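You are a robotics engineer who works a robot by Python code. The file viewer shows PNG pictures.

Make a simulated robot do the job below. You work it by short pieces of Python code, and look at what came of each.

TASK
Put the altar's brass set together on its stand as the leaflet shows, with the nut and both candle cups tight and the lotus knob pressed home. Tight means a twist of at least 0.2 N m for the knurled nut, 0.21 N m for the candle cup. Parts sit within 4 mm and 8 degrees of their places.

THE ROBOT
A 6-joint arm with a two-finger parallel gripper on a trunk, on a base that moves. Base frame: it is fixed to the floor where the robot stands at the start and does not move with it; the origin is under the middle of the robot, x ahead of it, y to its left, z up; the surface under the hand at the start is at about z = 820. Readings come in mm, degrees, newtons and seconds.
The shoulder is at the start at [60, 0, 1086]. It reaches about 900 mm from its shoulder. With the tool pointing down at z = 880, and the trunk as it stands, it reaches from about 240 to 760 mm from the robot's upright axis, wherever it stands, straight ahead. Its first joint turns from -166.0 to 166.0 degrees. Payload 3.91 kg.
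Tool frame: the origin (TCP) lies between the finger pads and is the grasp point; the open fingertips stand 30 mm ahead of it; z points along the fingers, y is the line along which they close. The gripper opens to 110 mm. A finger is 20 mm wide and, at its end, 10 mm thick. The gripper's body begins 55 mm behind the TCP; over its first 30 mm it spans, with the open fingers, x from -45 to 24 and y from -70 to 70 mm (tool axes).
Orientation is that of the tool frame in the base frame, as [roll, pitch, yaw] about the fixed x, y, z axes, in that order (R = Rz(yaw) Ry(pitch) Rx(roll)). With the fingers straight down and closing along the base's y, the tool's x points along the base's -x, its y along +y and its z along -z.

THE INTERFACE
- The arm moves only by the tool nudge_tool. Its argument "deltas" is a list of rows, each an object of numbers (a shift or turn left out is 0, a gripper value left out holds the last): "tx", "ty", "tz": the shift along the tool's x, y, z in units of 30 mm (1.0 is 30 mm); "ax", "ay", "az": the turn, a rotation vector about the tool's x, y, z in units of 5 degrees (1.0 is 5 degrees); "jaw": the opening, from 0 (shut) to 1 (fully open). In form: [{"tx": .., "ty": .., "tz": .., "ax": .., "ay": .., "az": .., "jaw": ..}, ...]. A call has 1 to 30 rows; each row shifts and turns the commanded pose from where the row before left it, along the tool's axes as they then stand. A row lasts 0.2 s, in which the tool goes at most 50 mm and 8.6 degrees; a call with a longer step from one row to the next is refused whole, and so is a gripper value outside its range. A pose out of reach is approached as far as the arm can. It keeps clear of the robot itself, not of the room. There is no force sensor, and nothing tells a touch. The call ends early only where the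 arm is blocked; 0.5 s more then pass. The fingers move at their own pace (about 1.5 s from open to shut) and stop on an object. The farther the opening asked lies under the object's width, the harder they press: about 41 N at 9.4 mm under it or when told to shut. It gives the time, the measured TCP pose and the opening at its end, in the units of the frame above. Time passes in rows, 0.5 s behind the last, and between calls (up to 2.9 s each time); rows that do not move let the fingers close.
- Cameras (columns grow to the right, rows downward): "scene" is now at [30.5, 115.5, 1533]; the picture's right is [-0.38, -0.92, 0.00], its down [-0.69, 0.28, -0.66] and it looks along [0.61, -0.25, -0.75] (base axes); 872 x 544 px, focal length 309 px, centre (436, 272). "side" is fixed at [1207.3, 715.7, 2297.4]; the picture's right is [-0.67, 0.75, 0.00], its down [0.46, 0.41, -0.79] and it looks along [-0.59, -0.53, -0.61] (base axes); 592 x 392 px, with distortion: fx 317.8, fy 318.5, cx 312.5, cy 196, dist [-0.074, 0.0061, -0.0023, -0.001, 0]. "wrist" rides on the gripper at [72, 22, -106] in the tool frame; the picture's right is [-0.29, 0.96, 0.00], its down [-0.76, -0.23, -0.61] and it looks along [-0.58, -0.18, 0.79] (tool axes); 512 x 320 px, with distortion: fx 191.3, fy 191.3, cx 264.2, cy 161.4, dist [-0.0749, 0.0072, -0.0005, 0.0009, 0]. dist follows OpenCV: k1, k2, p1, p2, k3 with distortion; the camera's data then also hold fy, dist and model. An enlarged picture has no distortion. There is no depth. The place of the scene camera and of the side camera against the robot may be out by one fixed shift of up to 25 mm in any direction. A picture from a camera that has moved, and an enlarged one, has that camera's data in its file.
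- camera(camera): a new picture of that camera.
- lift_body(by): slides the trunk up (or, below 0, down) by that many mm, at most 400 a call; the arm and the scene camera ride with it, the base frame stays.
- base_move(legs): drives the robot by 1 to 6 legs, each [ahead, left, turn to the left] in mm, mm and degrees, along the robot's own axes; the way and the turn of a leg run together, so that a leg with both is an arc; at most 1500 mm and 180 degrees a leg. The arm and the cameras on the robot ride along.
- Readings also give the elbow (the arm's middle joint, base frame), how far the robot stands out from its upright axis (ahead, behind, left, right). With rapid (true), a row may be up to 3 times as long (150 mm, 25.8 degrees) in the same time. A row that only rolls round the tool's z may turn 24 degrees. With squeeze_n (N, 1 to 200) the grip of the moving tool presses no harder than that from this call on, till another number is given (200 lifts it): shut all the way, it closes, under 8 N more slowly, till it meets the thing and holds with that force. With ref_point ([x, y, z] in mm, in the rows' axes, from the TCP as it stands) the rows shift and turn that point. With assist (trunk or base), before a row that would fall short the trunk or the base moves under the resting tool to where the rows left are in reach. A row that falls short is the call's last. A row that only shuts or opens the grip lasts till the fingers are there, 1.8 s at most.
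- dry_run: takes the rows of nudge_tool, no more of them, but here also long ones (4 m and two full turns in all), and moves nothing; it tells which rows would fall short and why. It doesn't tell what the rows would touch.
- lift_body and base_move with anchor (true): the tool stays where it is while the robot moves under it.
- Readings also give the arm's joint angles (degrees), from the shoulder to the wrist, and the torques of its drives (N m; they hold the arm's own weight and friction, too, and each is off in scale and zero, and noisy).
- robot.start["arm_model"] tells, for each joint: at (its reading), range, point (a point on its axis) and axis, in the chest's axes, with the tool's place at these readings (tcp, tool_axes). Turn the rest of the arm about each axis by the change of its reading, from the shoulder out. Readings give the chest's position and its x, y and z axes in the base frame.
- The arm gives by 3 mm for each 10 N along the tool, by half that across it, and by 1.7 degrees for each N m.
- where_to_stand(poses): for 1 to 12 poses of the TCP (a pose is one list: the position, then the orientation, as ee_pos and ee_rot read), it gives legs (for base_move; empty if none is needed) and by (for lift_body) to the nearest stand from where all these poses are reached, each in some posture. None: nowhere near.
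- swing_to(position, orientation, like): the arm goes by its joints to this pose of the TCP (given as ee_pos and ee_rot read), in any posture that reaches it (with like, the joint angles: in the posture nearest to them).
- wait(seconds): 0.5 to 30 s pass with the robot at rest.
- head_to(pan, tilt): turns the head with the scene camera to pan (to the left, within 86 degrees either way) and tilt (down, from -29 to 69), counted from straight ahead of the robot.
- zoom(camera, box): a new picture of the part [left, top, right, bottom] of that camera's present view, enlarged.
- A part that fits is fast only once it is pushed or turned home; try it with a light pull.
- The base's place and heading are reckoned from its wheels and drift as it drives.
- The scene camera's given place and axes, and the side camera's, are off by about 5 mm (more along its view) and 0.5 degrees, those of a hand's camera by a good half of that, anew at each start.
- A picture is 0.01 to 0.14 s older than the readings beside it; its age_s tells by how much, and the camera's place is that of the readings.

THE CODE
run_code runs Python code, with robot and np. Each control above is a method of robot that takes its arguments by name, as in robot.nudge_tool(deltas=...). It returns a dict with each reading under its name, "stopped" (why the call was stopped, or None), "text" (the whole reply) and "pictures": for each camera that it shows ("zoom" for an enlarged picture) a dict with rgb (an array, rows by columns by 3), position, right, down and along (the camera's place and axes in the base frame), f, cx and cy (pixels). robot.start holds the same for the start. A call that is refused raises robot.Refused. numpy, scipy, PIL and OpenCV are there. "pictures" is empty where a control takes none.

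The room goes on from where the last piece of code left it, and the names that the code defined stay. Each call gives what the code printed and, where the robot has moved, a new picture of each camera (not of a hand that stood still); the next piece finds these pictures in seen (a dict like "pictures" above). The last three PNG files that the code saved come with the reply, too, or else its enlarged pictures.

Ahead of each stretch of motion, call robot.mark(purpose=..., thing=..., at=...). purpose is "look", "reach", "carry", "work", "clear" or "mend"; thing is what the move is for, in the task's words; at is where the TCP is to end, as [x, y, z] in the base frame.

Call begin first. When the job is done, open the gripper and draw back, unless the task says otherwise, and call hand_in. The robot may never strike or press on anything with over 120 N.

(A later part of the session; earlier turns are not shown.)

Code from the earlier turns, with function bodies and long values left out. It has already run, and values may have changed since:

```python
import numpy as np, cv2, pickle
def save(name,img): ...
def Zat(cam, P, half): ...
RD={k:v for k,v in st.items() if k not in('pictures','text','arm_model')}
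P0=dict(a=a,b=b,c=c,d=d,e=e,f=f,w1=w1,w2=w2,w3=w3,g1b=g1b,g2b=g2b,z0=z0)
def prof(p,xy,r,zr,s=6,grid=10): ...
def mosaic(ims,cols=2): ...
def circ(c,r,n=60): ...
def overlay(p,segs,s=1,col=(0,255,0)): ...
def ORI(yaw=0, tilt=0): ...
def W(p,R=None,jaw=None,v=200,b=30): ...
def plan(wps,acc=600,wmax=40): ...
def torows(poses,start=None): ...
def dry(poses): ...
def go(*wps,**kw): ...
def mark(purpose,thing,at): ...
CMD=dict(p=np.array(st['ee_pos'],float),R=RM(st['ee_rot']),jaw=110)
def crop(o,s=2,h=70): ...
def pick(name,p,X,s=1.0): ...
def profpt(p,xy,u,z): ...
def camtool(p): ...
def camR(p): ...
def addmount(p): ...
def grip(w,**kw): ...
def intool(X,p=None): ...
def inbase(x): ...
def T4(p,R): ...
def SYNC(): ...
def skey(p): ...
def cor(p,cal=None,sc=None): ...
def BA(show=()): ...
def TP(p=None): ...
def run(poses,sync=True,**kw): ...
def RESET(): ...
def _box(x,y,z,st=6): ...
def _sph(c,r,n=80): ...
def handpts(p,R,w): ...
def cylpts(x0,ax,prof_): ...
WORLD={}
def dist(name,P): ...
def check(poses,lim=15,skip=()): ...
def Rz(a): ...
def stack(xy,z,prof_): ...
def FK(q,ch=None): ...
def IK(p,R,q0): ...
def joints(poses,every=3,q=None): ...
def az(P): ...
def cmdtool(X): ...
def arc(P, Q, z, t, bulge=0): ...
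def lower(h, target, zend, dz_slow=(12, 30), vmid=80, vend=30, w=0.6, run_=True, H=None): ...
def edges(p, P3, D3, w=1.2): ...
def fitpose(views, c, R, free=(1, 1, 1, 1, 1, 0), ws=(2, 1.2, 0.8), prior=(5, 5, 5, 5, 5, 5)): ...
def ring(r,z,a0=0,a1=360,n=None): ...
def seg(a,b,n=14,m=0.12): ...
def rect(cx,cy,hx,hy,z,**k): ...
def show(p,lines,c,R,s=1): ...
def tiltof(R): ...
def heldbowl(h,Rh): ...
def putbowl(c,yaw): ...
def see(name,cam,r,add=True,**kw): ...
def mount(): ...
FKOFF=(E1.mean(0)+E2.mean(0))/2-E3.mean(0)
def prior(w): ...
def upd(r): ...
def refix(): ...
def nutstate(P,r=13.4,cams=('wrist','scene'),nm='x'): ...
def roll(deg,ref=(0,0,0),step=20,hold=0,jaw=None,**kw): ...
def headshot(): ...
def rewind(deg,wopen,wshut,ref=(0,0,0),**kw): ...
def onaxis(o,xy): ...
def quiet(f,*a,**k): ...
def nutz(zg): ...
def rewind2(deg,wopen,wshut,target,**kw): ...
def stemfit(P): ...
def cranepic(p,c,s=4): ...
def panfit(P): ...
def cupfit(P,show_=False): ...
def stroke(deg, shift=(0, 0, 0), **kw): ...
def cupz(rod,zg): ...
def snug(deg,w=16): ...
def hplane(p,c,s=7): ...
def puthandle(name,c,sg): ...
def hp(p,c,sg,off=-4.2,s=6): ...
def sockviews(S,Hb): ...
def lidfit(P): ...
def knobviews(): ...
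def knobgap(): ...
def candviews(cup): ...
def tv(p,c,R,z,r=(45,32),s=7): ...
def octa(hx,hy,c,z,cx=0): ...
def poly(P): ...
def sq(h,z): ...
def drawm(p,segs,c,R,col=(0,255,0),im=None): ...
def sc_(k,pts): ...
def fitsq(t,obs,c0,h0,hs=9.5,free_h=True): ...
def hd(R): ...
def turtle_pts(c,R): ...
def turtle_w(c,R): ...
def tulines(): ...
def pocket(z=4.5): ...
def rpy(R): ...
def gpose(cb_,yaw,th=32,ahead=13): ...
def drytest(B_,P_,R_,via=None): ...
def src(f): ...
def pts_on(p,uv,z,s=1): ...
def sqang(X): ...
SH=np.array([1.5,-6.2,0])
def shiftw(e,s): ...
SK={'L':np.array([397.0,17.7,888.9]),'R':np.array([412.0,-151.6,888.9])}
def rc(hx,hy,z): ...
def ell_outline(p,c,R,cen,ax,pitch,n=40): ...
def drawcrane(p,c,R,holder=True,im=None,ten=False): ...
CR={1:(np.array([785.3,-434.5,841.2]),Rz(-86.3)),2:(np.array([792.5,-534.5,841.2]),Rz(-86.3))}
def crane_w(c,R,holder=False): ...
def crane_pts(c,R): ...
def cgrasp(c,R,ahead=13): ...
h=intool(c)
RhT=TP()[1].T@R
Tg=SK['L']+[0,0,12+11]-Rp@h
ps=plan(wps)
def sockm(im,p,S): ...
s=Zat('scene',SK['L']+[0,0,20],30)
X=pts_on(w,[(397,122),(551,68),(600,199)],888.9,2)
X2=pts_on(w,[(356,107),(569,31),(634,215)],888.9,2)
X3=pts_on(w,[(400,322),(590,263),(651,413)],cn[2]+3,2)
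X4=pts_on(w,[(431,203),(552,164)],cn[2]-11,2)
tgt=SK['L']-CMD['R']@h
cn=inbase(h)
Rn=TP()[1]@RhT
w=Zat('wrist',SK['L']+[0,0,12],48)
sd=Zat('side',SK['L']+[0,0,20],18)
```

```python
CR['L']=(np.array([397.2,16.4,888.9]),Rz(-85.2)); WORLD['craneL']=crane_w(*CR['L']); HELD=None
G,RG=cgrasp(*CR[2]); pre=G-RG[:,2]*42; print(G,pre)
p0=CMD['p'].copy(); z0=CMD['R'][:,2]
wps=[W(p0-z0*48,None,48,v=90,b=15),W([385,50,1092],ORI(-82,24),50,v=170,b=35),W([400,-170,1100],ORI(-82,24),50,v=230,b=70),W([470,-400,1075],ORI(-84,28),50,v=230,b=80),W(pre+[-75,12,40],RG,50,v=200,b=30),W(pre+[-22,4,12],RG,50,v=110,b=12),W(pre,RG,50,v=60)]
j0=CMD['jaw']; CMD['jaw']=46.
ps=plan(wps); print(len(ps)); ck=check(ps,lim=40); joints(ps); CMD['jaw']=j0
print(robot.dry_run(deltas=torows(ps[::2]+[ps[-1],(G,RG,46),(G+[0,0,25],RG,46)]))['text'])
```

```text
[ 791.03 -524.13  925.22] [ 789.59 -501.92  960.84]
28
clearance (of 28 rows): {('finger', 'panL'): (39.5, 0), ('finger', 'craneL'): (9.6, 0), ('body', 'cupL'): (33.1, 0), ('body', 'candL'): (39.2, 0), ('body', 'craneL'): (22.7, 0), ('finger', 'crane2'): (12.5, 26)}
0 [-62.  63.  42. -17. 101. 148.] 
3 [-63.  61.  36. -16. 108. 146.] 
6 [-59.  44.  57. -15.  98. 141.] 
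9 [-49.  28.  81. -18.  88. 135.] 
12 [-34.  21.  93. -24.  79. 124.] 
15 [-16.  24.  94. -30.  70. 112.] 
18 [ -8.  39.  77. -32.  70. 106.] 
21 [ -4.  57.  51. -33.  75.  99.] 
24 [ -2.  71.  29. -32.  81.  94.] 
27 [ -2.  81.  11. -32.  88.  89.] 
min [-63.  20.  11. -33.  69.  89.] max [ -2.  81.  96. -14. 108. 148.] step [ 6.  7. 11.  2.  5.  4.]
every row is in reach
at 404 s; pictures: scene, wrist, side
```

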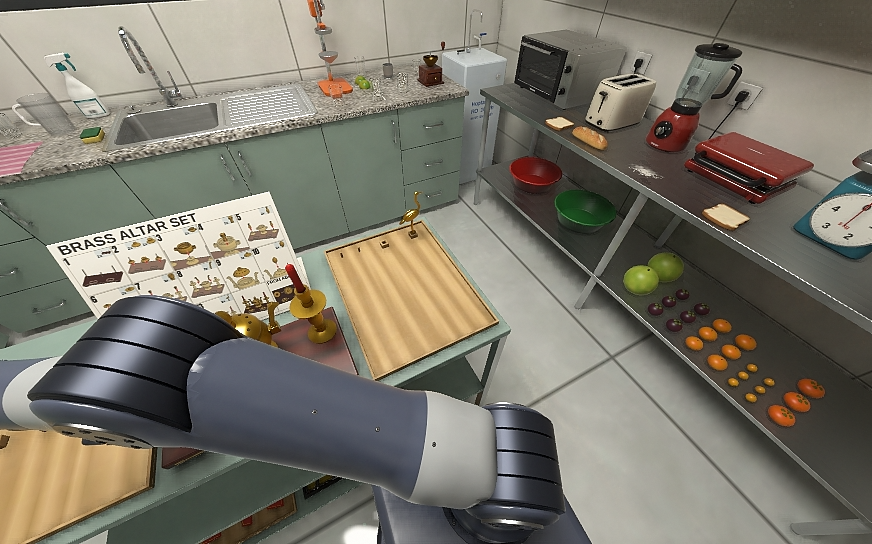

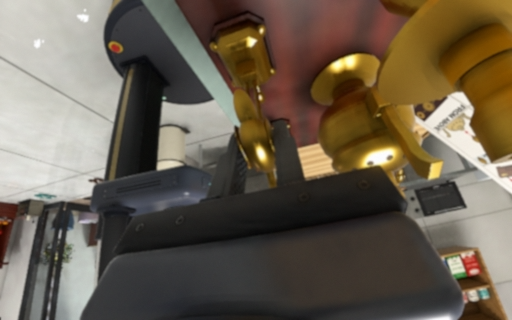

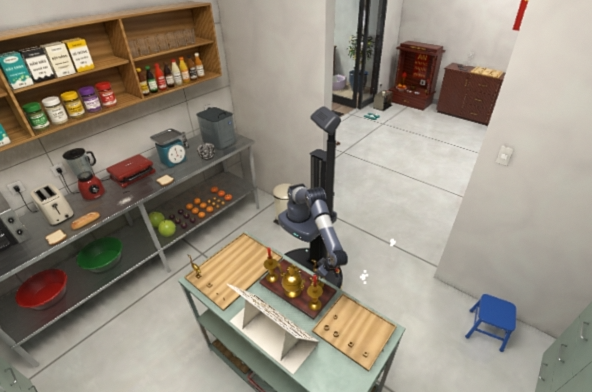

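```python
mark('clear','crane',p0-z0*48)
grip(46)
w=Zat('wrist',SK['L']+[0,0,45],105); P0['c1_free']=w
save('m1.png',mosaic([cv2.resize(drawcrane(w,*CR['L'],False),None,fx=2,fy=2),cv2.resize(w['rgb'],None,fx=2,fy=2)],1))
wps[1]=W([385,50,1098],ORI(-82,24),50,v=170,b=30); wps[2]=W([400,-170,1104],ORI(-82,24),50,v=230,b=70)
ps=plan(wps)
sv=dict(CMD); CMD['p'],CMD['R']=ps[4][0],ps[4][1]; check(ps[5:18],lim=45); CMD.update(sv)
```

```text
t 405.2 pos [396.74  25.93 974.18] err [-0.18 -0.18  1.13] [ 0.12  0.17 -0.23] w 45.6 q [-62.0, 62.4, 0.0, 45.4, -17.0, 99.2, 148.1] tq [0.05, -22.42, -0.09, -6.96, -0.43, 0.72, -0.01] 
clearance (of 13 rows): {('finger', 'craneL'): (29.6, 1)}
at 405 s; pictures: scene, wrist, side, m1.png
```

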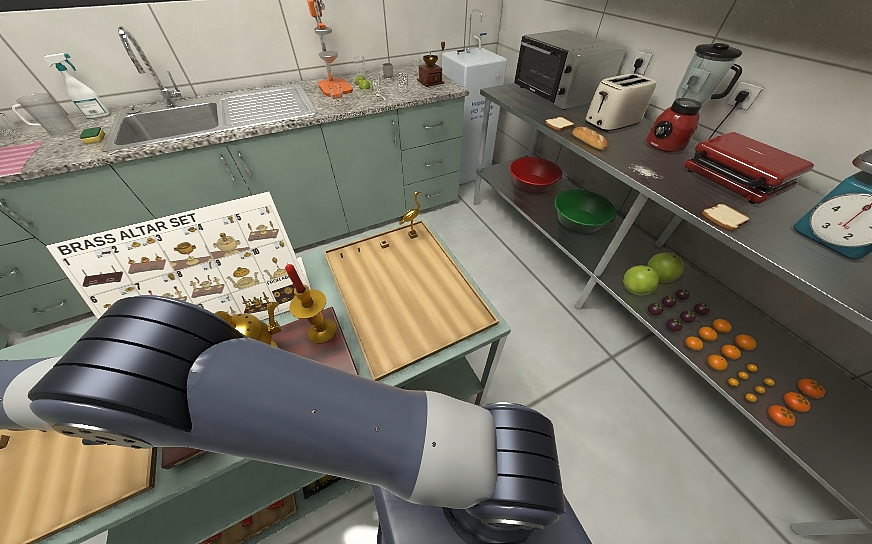

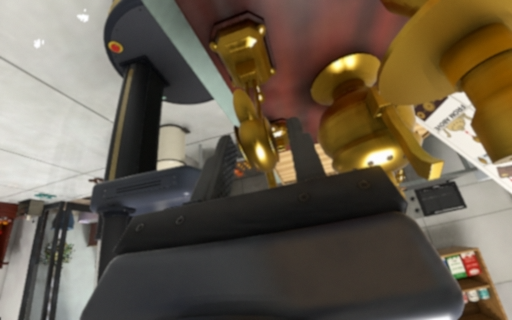

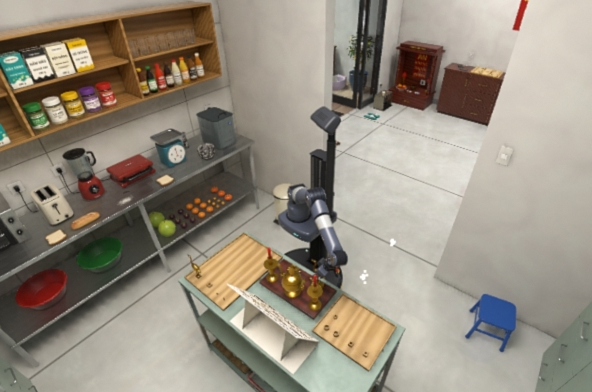

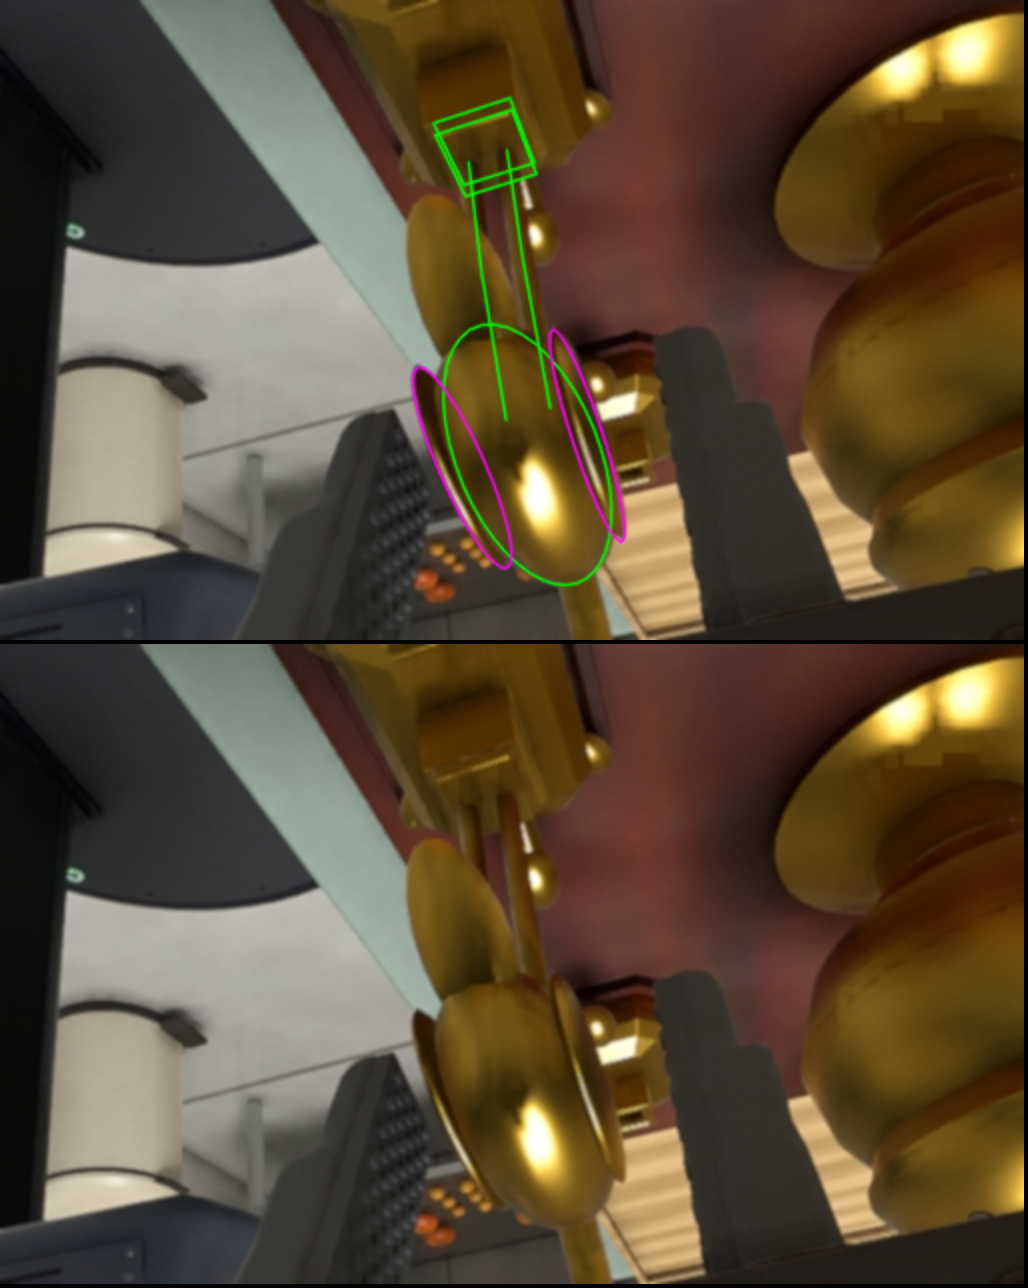

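```python
mark('reach','crane',G)
run(ps)
w=Zat('wrist',CR[2][0]+[0,0,45],85); P0['c2_pre']=w
save('m1.png',mosaic([cv2.resize(drawcrane(w,*CR[2]),None,fx=2,fy=2),cv2.resize(w['rgb'],None,fx=2,fy=2)],1))
s=Zat('scene',CR['L'][0]+[0,0,60],75); P0['cL_s']=s
save('m2.png',mosaic([drawcrane(s,*CR['L'],False),s['rgb']],1))
```

```text
t 411.2 pos [ 790.87 -503.47  961.  ] err [ 1.27 -1.55  0.16] [ 0.2  -0.19 -0.15] w 49.9 q [-1.8, 80.3, 0.0, 11.4, -31.8, 87.2, 89.3] tq [-0.37, -26.77, -0.33, -7.3, -0.74, 0.02, 0.09]
at 411 s; pictures: scene, wrist, side, m1.png, m2.png
```

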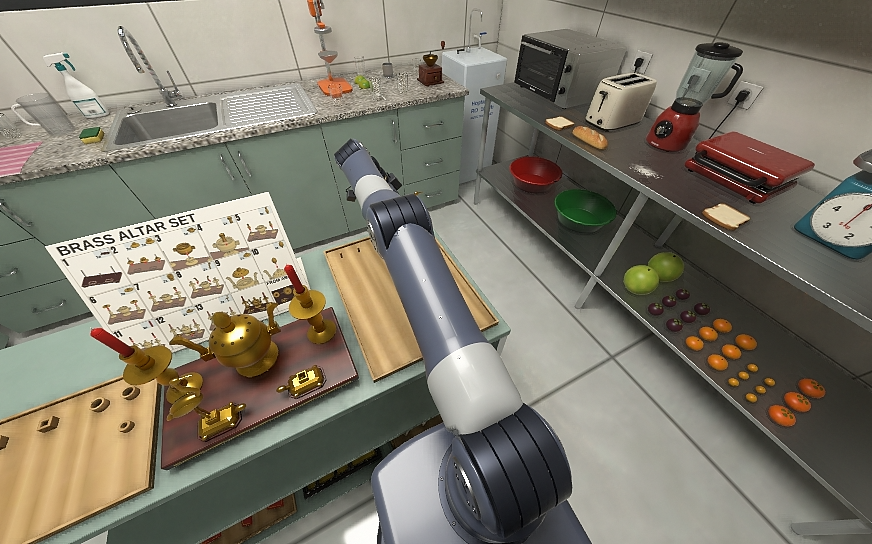

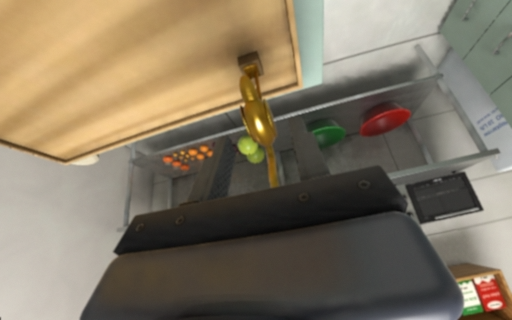

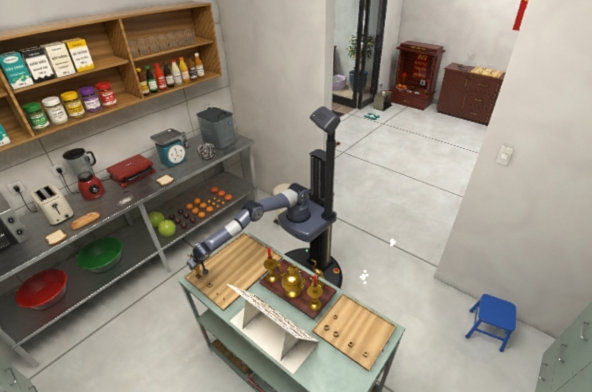

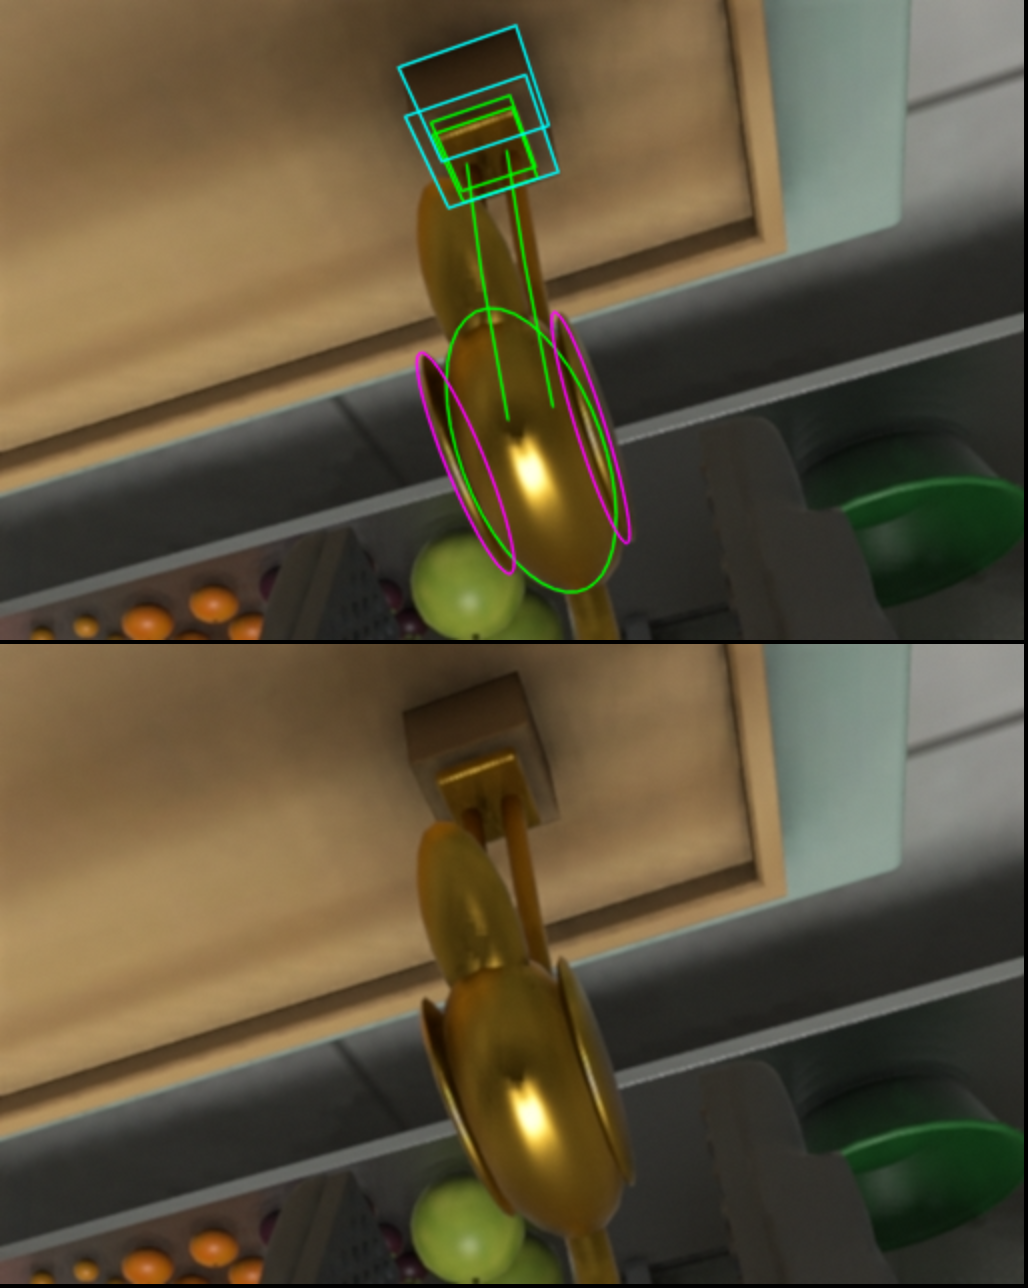

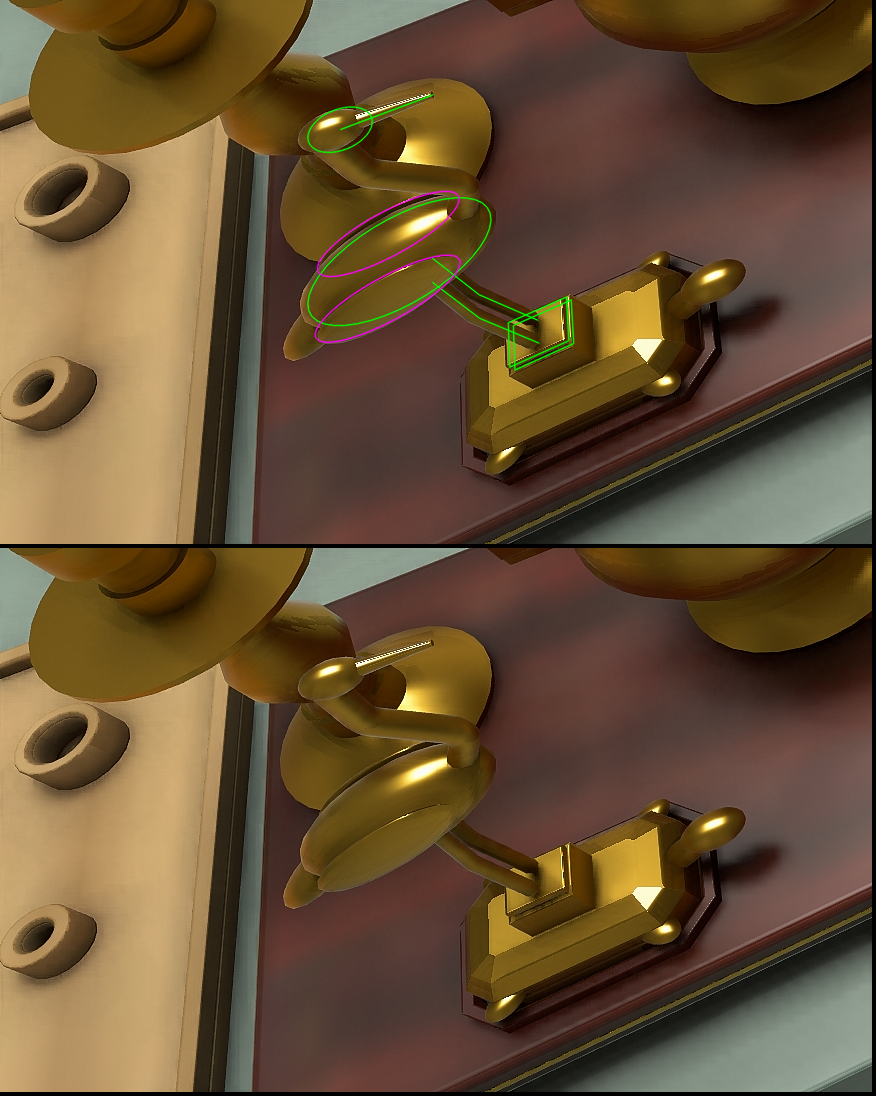

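```python
CR[2]=(CR[2][0]+[0.6,0,0],CR[2][1])
G,RG=cgrasp(*CR[2])
run(plan([W(G,RG,46,v=60)]))
bt=intool(CR[2][0]+CR[2][1]@np.array([-3.5,0,73])); print('body in tool',bt)
assert abs(bt[1])<1.6 and abs(bt[0])<3
grip(11)
w=Zat('wrist',CR[2][0]+[0,0,40],100); P0['c2_h']=w
save('m1.png',mosaic([cv2.resize(drawcrane(w,*CR[2]),None,fx=2,fy=2),cv2.resize(w['rgb'],None,fx=2,fy=2)],1))
c,R=CR[2]
h=intool(c); RhT=TP()[1].T@R; print(h,RhT)
WORLD.pop('crane2',None)
HELD=np.array([intool(x_) for x_ in crane_pts(c,R)])
def Ry_(yaw): return Rz(yaw)@RhT.T
Rp=Ry_(95.2); SK['R']=np.array([412.4,-152.4,888.9])
Tg=SK['R']+[0,0,12+11]-Rp@h; print(Tg)
p0=CMD['p'].copy()
wps=[W(p0+[0,0,24],None,None,v=45,b=4),W(p0+[-22,0,48],None,None,v=80,b=20),W([640,-490,1000],Ry_(-42),None,v=170,b=60),W([500,-390,1012],Ry_(25),None,v=170,b=60),W([425,-260,1014],Ry_(80),None,v=170,b=40),W([Tg[0],Tg[1],1014],Rp,None,v=130,b=12),W(Tg,Rp,None,v=50)]
ps=plan(wps); print(len(ps)); ck=check(ps,lim=45); joints(ps)
print(robot.dry_run(deltas=torows(ps[::2]+[ps[-1]]))['text'])
```

```text
t 412.6 pos [ 792.74 -522.9   925.29] err [1.11 1.23 0.06] [ 0.13 -0.07 -0.17] w 46.3 q [0.0, 83.5, 0.0, 10.9, -32.0, 84.1, 89.2] tq [-0.42, -25.85, -0.21, -7.9, -0.63, 0.16, 0.11] 
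body in tool [-0.98 -1.18 13.66]
t 413.4 pos [ 792.54 -522.99  925.51] err [0.64 0.85 0.27] [ 0.14  0.01 -0.27] w 24.8 q [-0.1, 83.5, 0.0, 10.8, -32.0, 84.2, 89.1] tq [0.08, -26.37, -0.33, -7.6, -0.63, 0.12, 0.02] 
[34.73 -0.96 77.68] [[-0.85  0.   -0.53]
 [ 0.    1.    0.  ]
 [ 0.53 -0.   -0.85]]
[ 412.46 -163.91  996.21]
31
clearance (of 31 rows): {('held', 'tray'): (9.6, 0), ('held', 'holder2'): (-4.8, 0), ('held', 'tuR'): (10.9, 30), ('body', 'candR'): (40.6, 27), ('body', 'cupR'): (37.1, 30)}
0 [  0.  83.  10. -32.  85.  89.] 
3 [  0.  77.  18. -32.  83.  90.] 
6 [ -0.  57.  55. -35.  61.  85.] 
9 [ -0.  41.  82. -36.  40.  71.] 
12 [  1.  31.  98. -28.  23.  44.] 
15 [  2.  24. 109.   9.  16. -13.] 
18 [  3.  19. 115.  41.  23. -64.] 
21 [ -0.  18. 116.  47.  34. -87.] 
24 [  -7.   19.  114.   45.   43. -100.] 
27 [ -19.   22.  109.   44.   46. -101.] 
30 [ -23.   27.  107.   45.   45. -104.] 
min [ -23.   18.   10.  -36.   16. -104.] max [  3.  83. 116.  47.  86.  90.] step [ 4.  8. 15. 16. 10. 23.]
every row is in reach
at 413 s; pictures: scene, wrist, side, m1.png
```

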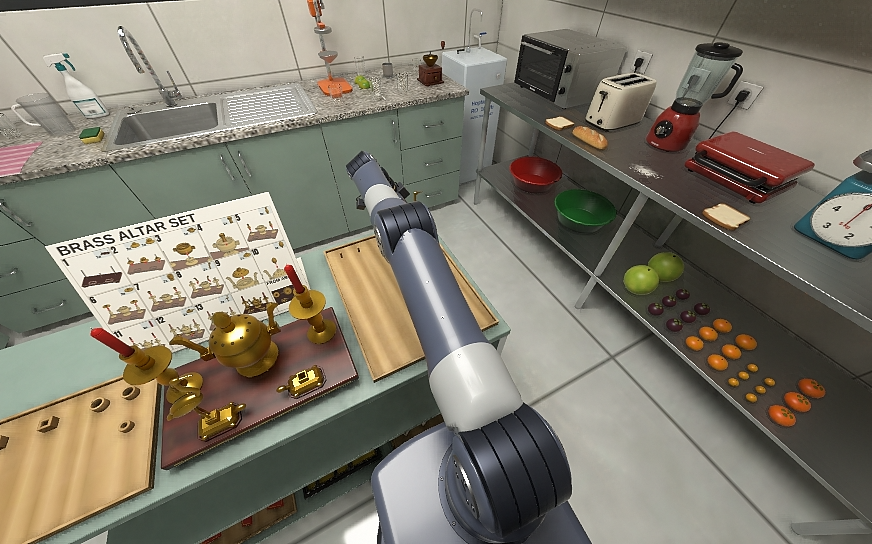

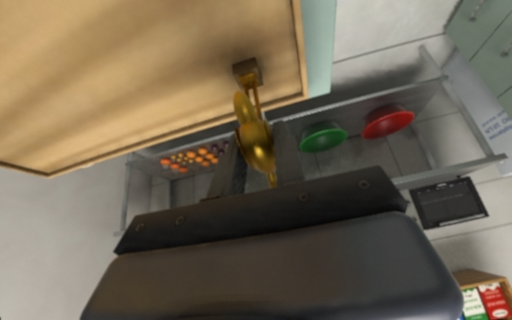

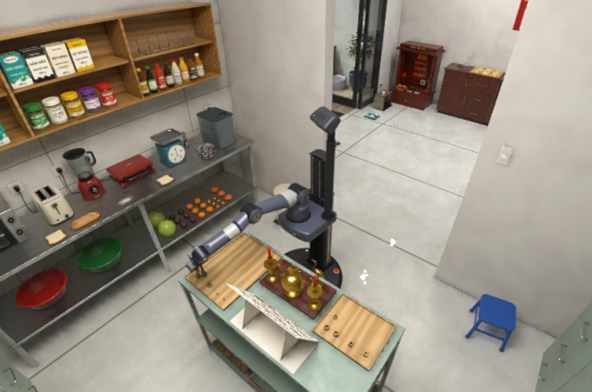

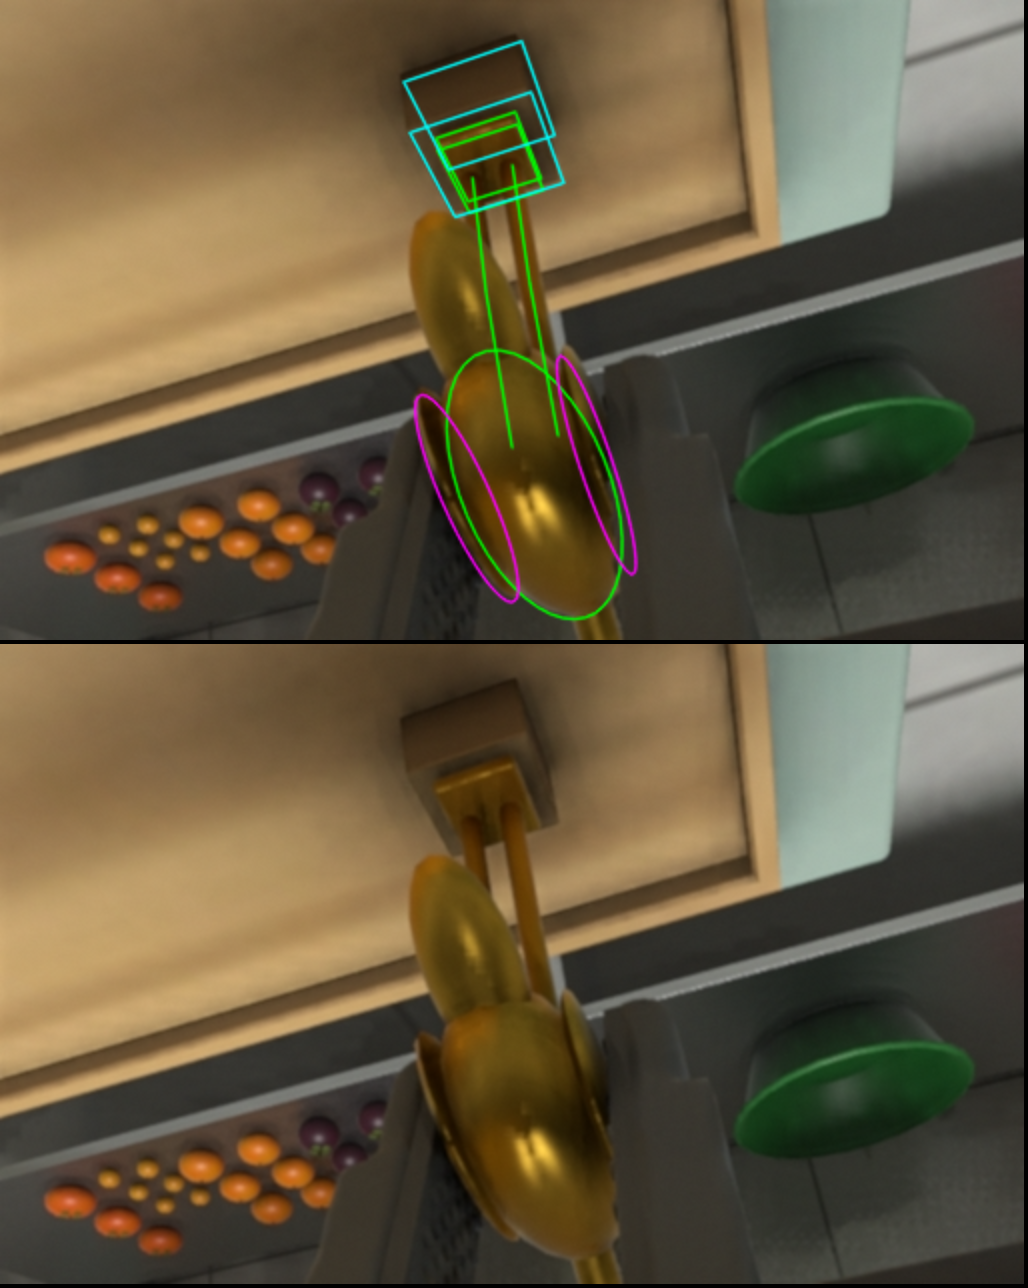

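```python
wps=[W(p0+[0,0,24],None,None,v=45,b=4),W(p0+[-18,0,52],None,None,v=80,b=20),W([730,-495,1015],Ry_(-40),None,v=150,b=40),W([655,-440,1030],Ry_(20),None,v=150,b=50),W([520,-350,1025],Ry_(70),None,v=170,b=50),W([425,-265,1014],Ry_(92),None,v=170,b=40),W([Tg[0],Tg[1],1014],Rp,None,v=130,b=12),W(Tg,Rp,None,v=50)]
ps=plan(wps); print(len(ps)); ck=check(ps,lim=45); joints(ps)
t=robot.dry_run(deltas=torows(ps[::2]+[ps[-1]]))['text']; print(t)
assert 'every row' in t and all(v[0]>25 for k,v in ck.items() if k not in [('held','tray'),('held','holder2'),('held','tuR')])
mark('carry','crane',Tg-[0,0,23])
run(ps)
cn=inbase(h); Rn=TP()[1]@RhT; print(cn,hd(Rn))
w=Zat('wrist',SK['R']+[0,0,20],42); P0['c2_hov']=w
s=Zat('scene',SK['R']+[0,0,20],30); P0['c2_hov_s']=s
save('m1.png',mosaic([cv2.resize(sockm(drawcrane(w,cn,Rn,False,ten=True),w,SK['R']),None,fx=2,fy=2),cv2.resize(w['rgb'],None,fx=2,fy=2)],1))
sd=Zat('side',SK['R']+[0,0,25],22)
save('m2.png',mosaic([s['rgb'],sd['rgb']],1))
```

```text
34
clearance (of 34 rows): {('held', 'tray'): (9.4, 0), ('held', 'holder2'): (-5.0, 0), ('body', 'candR'): (39.4, 30), ('held', 'tuR'): (10.9, 33), ('body', 'cupR'): (37.1, 33)}
0 [  0.  83.  10. -32.  85.  89.] 
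3 [  0.  78.  16. -32.  85.  89.] 
6 [ -0.  62.  43. -33.  66.  80.] 
9 [  1.  51.  61. -30.  48.  60.] 
12 [  3.  43.  74. -17.  34.  30.] 
15 [  6.  38.  82.   9.  29. -14.] 
18 [  8.  34.  87.  31.  35. -55.] 
21 [  8.  30.  95.  39.  44. -83.] 
24 [   4.   26.  102.   41.   52. -102.] 
27 [  -7.   22.  109.   41.   53. -110.] 
30 [ -19.   23.  108.   43.   49. -104.] 
33 [ -23.   27.  107.   45.   45. -104.] 
min [ -23.   22.   10.  -33.   29. -110.] max [  8.  83. 109.  45.  86.  89.] step [ 4.  6. 11. 10.  8. 16.]
every row is in reach
t 420.4 pos [ 419.52 -217.08 1012.64] err [ 0.48 -0.08 -1.36] [ 0.14  0.15 -0.05] w 24.8 q [-14.8, 22.7, 0.0, 109.1, 42.7, 50.2, -107.4] tq [0.3, -11.14, -0.1, -6.09, 0.49, 0.48, 0.06] 
t 421.6 pos [ 412.5  -163.18  995.9 ] err [ 0.04  0.74 -0.31] [ 0.11  0.28 -0.32] w 24.8 q [-23.5, 26.6, 0.0, 107.3, 45.3, 45.0, -104.0] tq [-0.46, -13.31, -0.37, -5.98, 0.37, 0.41, 0.1] 
[ 412.09 -151.5   911.61] 94.87513444800545
at 422 s; pictures: scene, wrist, side, m1.png, m2.png
```

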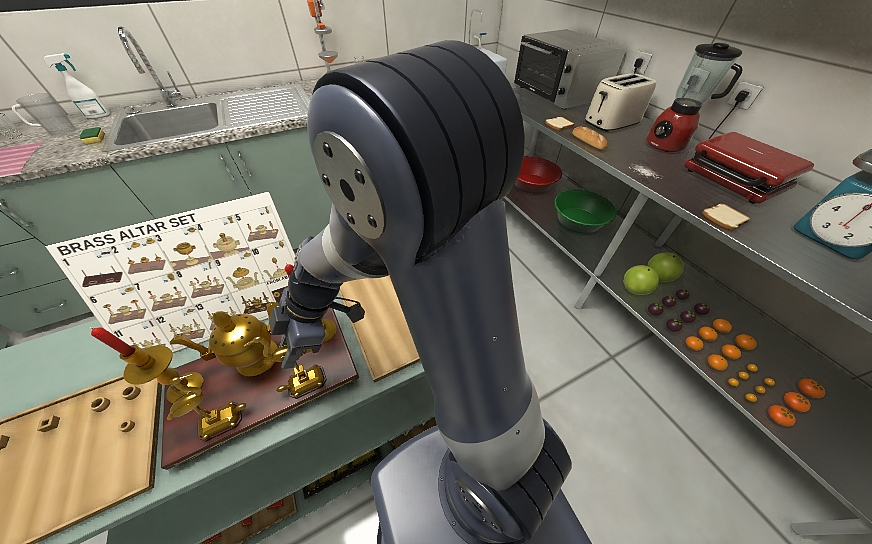

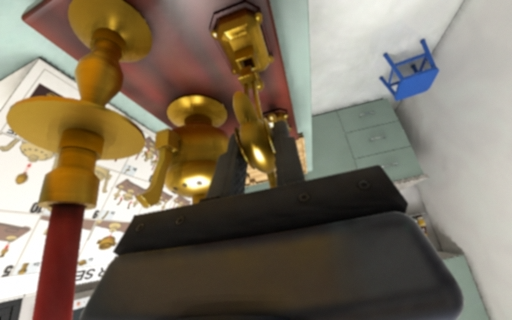

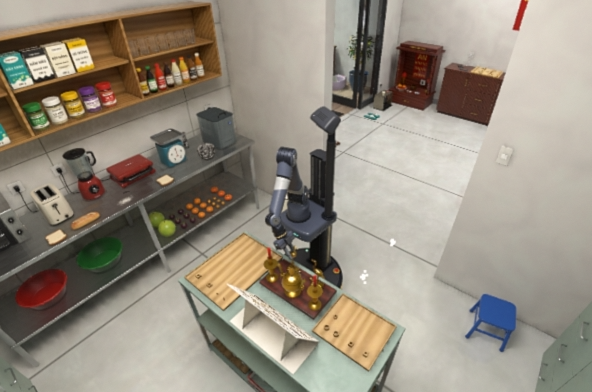

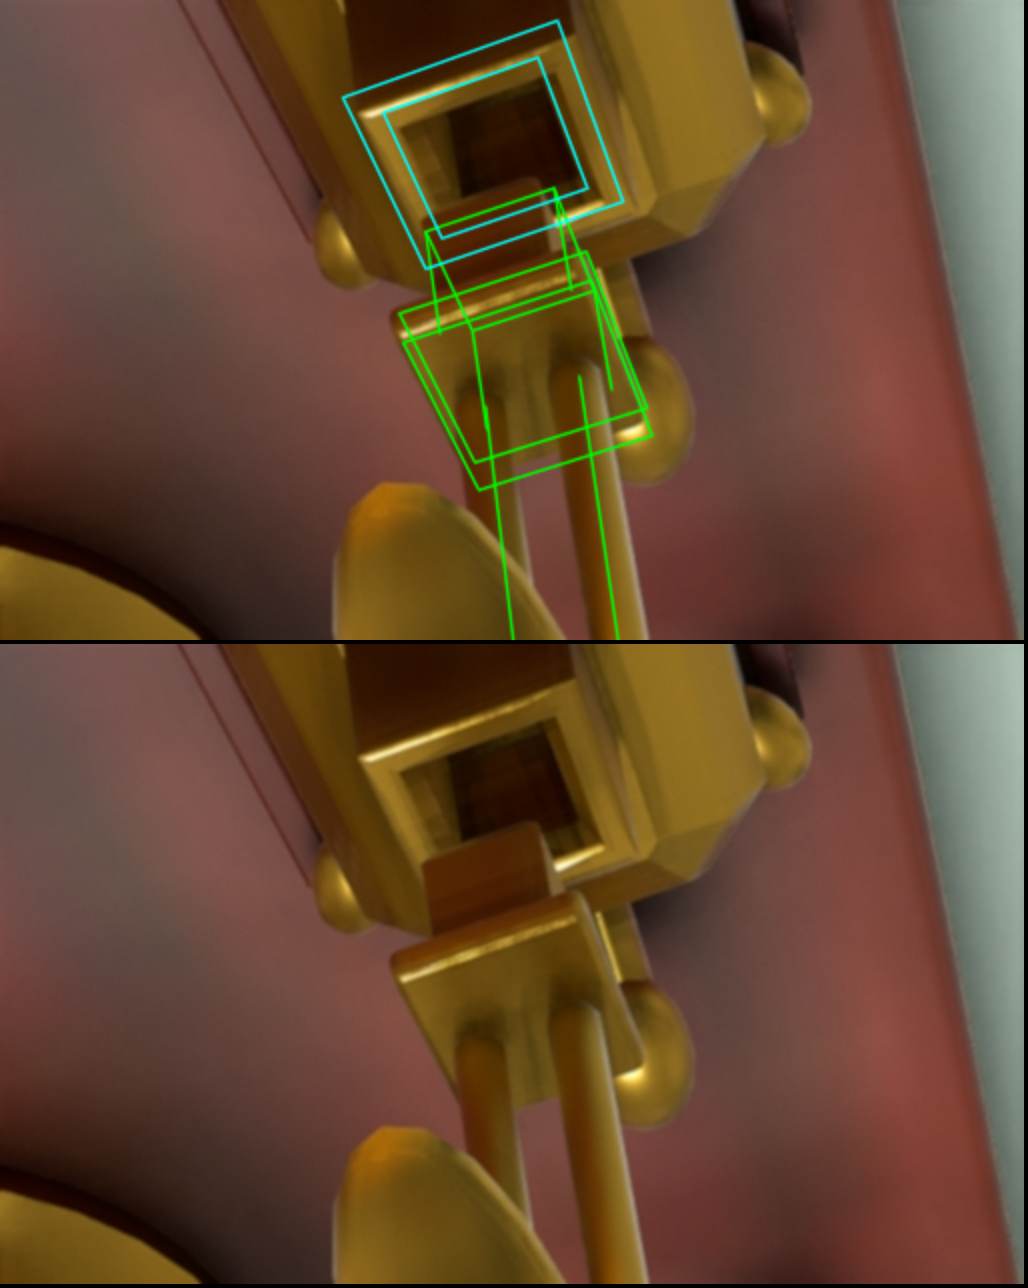

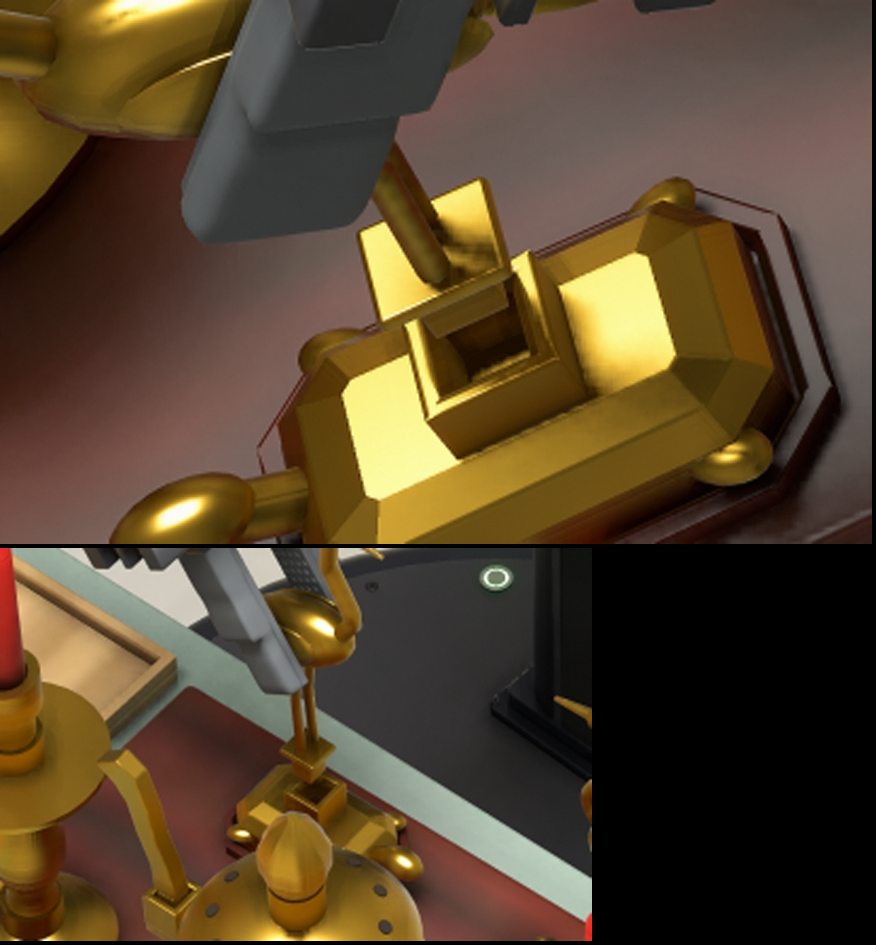

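```python
X=pts_on(w,[(399,128),(555,72),(603,203)],888.9,2); print(np.linalg.norm(X[0]-X[1]),np.linalg.norm(X[2]-X[1]),'centre',(X[0]+X[2])/2, np.degrees(np.arctan2(*(X[1]-X[0])[[1,0]])))
X2=pts_on(w,[(358,113),(573,36),(638,216)],888.9,2); print(np.linalg.norm(X2[0]-X2[1]),np.linalg.norm(X2[2]-X2[1]),'centre',(X2[0]+X2[2])/2, np.degrees(np.arctan2(*(X2[1]-X2[0])[[1,0]])))
X3=pts_on(w,[(394,337),(584,274),(645,423)],cn[2]+3,2); print(np.linalg.norm(X3[0]-X3[1]),np.linalg.norm(X3[2]-X3[1]),'plate centre',(X3[0]+X3[2])/2, np.degrees(np.arctan2(*(X3[1]-X3[0])[[1,0]])))
X4=pts_on(w,[(421,216),(540,175)],cn[2]-11,2); print(np.linalg.norm(X4[0]-X4[1]),X4.mean(0))
Y=pts_on(s,[(405,322),(531,250),(556,357),(429,420)],888.9); print('scene socket',Y.mean(0),[round(np.linalg.norm(Y[i]-Y[(i+1)%4]),1) for i in range(4)],sqang(Y))
Y2=pts_on(s,[(358,233),(486,177),(511,267),(382,324)],cn[2]+3); print('scene plate',Y2.mean(0),[round(np.linalg.norm(Y2[i]-Y2[(i+1)%4]),1) for i in range(4)],sqang(Y2))
Y3=pts_on(s,[(434,338),(509,304)],cn[2]-11); print('scene tenon near edge',Y3.mean(0),np.linalg.norm(Y3[0]-Y3[1]))
print(TP()[0],CMD['p'])
```

```text
13.72161195824866 13.688281933859184 centre [ 411.48 -150.53  888.9 ] -174.72232414745693
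18.666591410562635 18.71265685561996 centre [ 411.53 -150.56  888.9 ] -174.91829537951045
15.480277995962881 16.472683334381728 plate centre [ 412.49 -152.61  914.61] -175.25955798099415
10.136053133987923 [ 412.85 -158.46  900.61]
scene socket [ 411.74 -152.12  888.9 ] [np.float64(18.5), np.float64(17.8), np.float64(17.9), np.float64(16.2)] 7.241621507694495
scene plate [ 412.55 -154.02  914.61] [np.float64(17.5), np.float64(15.0), np.float64(17.4), np.float64(15.0)] 5.406518337752544
scene tenon near edge [ 407.96 -154.08  900.61] 10.373608318728513
[ 412.5  -163.18  995.9 ] [ 412.55 -163.68  996.18]
at 422 s; pictures: none, as the robot has not moved
```

```python
tgt=TP()[0]+np.array([-0.9,2.0,888.9-cn[2]]); print(tgt)
run(plan([W(tgt+[0,0,15],None,None,v=22,b=2),W(tgt+[0,0,-1.2],None,None,v=20)]),sync=False)
cn=inbase(h); Rn=TP()[1]@RhT; print(cn,hd(Rn))
w=Zat('wrist',SK['R']+[0,0,12],48); P0['c2_in']=w
s=Zat('scene',SK['R']+[0,0,10],30)
sd=Zat('side',SK['R']+[0,0,25],18)
save('m1.png',cv2.resize(w['rgb'],None,fx=2,fy=2)); save('m2.png',mosaic([s['rgb'],cv2.resize(sd['rgb'],None,fx=1.4,fy=1.4)],1))
```

```text
[ 411.6  -161.18  973.19]
t 423.5 pos [ 413.08 -161.52  973.85] err [ 1.48 -0.34  1.86] [0.   0.13 0.31] w 24.8 q [-23.8, 29.6, 0.0, 108.0, 48.2, 42.3, -108.2] tq [0.57, -10.79, -0.42, -4.38, 0.15, -0.16, -0.09] 
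[ 412.76 -150.01  889.54] 95.47958127251634
at 423 s; pictures: scene, wrist, side, m1.png, m2.png
```

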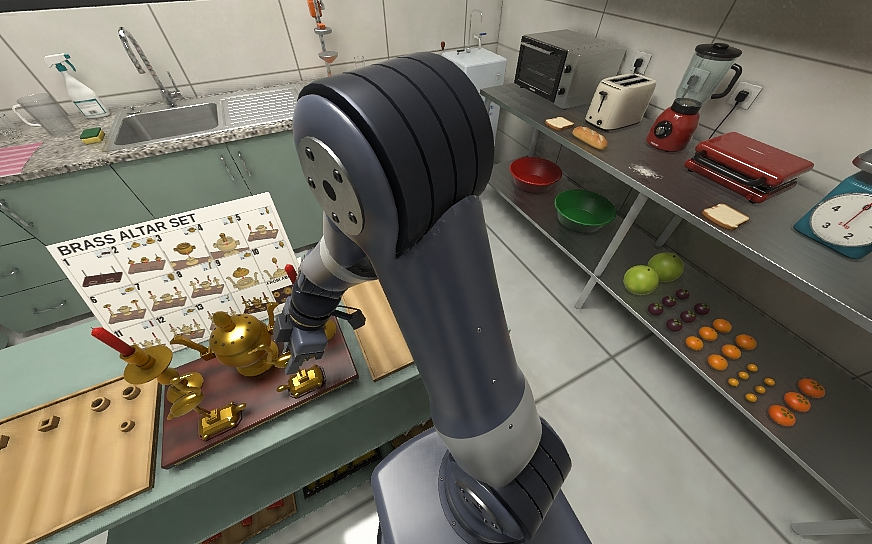

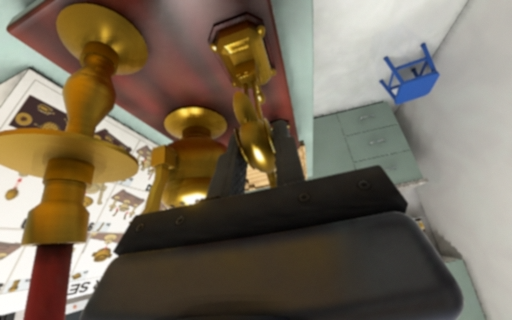

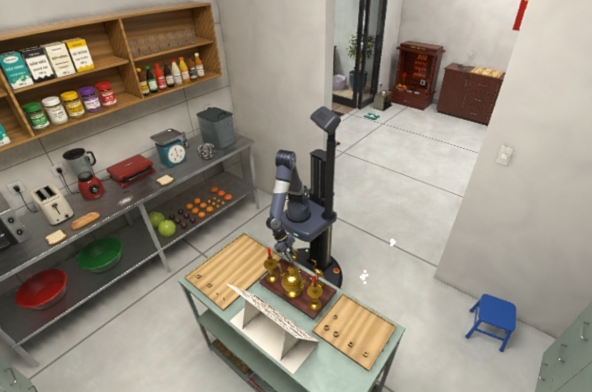

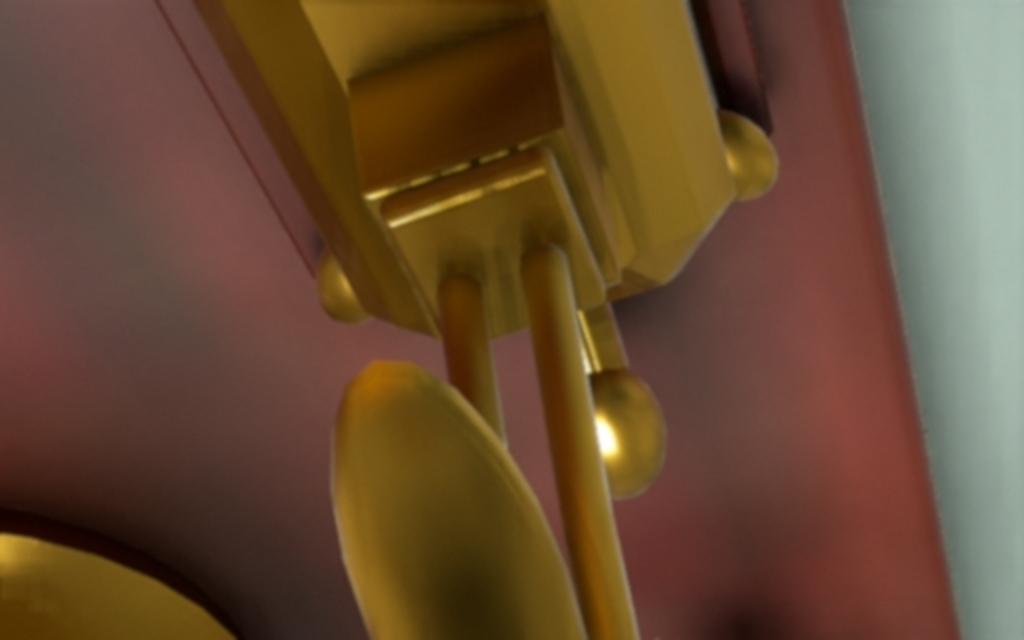

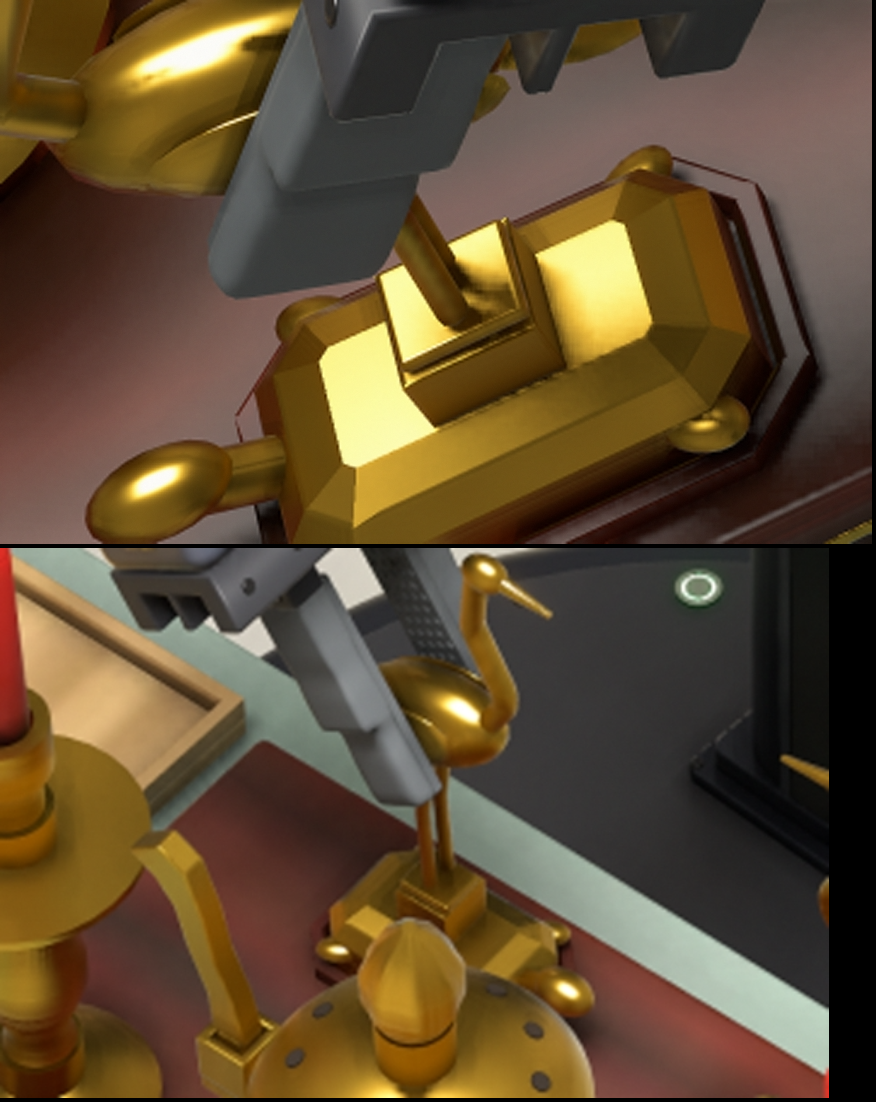

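```python
CR['R']=(np.array([412.2,-150.6,888.9]),Rz(95.3)); WORLD['craneR']=crane_w(*CR['R']); HELD=None
p0=CMD['p'].copy(); z0=CMD['R'][:,2]; End=np.array([425,-345,1065.])
mark('clear','crane',End)
grip(46)
ps=plan([W(p0-z0*52,None,50,v=90,b=22),W(End,None,70,v=170)]); ck=check(ps,lim=40); joints(ps)
assert all(v[0]>6 for v in ck.values())
run(ps)
s=Zat('scene',np.array([465,-58,950.]),135); save('m1.png',cv2.resize(s['rgb'],None,fx=1.5,fy=1.5,interpolation=cv2.INTER_CUBIC))
sd=Zat('side',np.array([465,-52,950.]),58); save('m2.png',cv2.resize(sd['rgb'],None,fx=2,fy=2,interpolation=cv2.INTER_CUBIC))
s2=Zat('scene',CR['R'][0]+[0,0,65],62); save('m3.png',mosaic([drawcrane(s2,*CR['R'],False),s2['rgb']],1))
```

```text
t 424.2 pos [ 411.7  -161.49  971.89] err [ 0.09 -0.31 -0.1 ] [-0.02  0.08  0.27] w 45.9 q [-23.8, 29.8, 0.0, 108.1, 48.3, 42.2, -108.4] tq [-0.26, -13.03, -0.48, -4.76, 0.19, 0.26, 0.11] 
clearance (of 9 rows): {('finger', 'craneR'): (8.8, 0), ('body', 'cupR'): (35.5, 0), ('body', 'craneR'): (22.7, 0)}
0 [ -23.   28.  108.   47.   43. -107.] 
3 [ -16.   22.  108.   41.   51. -105.] 
6 [  -0.   17.  107.   36.   63. -113.] 
8 [   6.   17.  106.   34.   69. -117.] 
min [ -23.   17.  106.   34.   43. -117.] max [   6.   28.  108.   47.   69. -105.] step [5. 2. 1. 2. 4. 3.]
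t 427.0 pos [ 425.41 -346.24 1064.52] err [ 0.41 -1.24 -0.48] [ 0.06  0.16 -0.07] w 69.8 q [6.8, 16.6, 0.0, 105.5, 33.6, 69.2, -117.4] tq [0.48, -9.52, -0.38, -5.93, 0.48, 0.44, 0.02]
at 427 s; pictures: scene, wrist, side, m1.png, m2.png, m3.png
```

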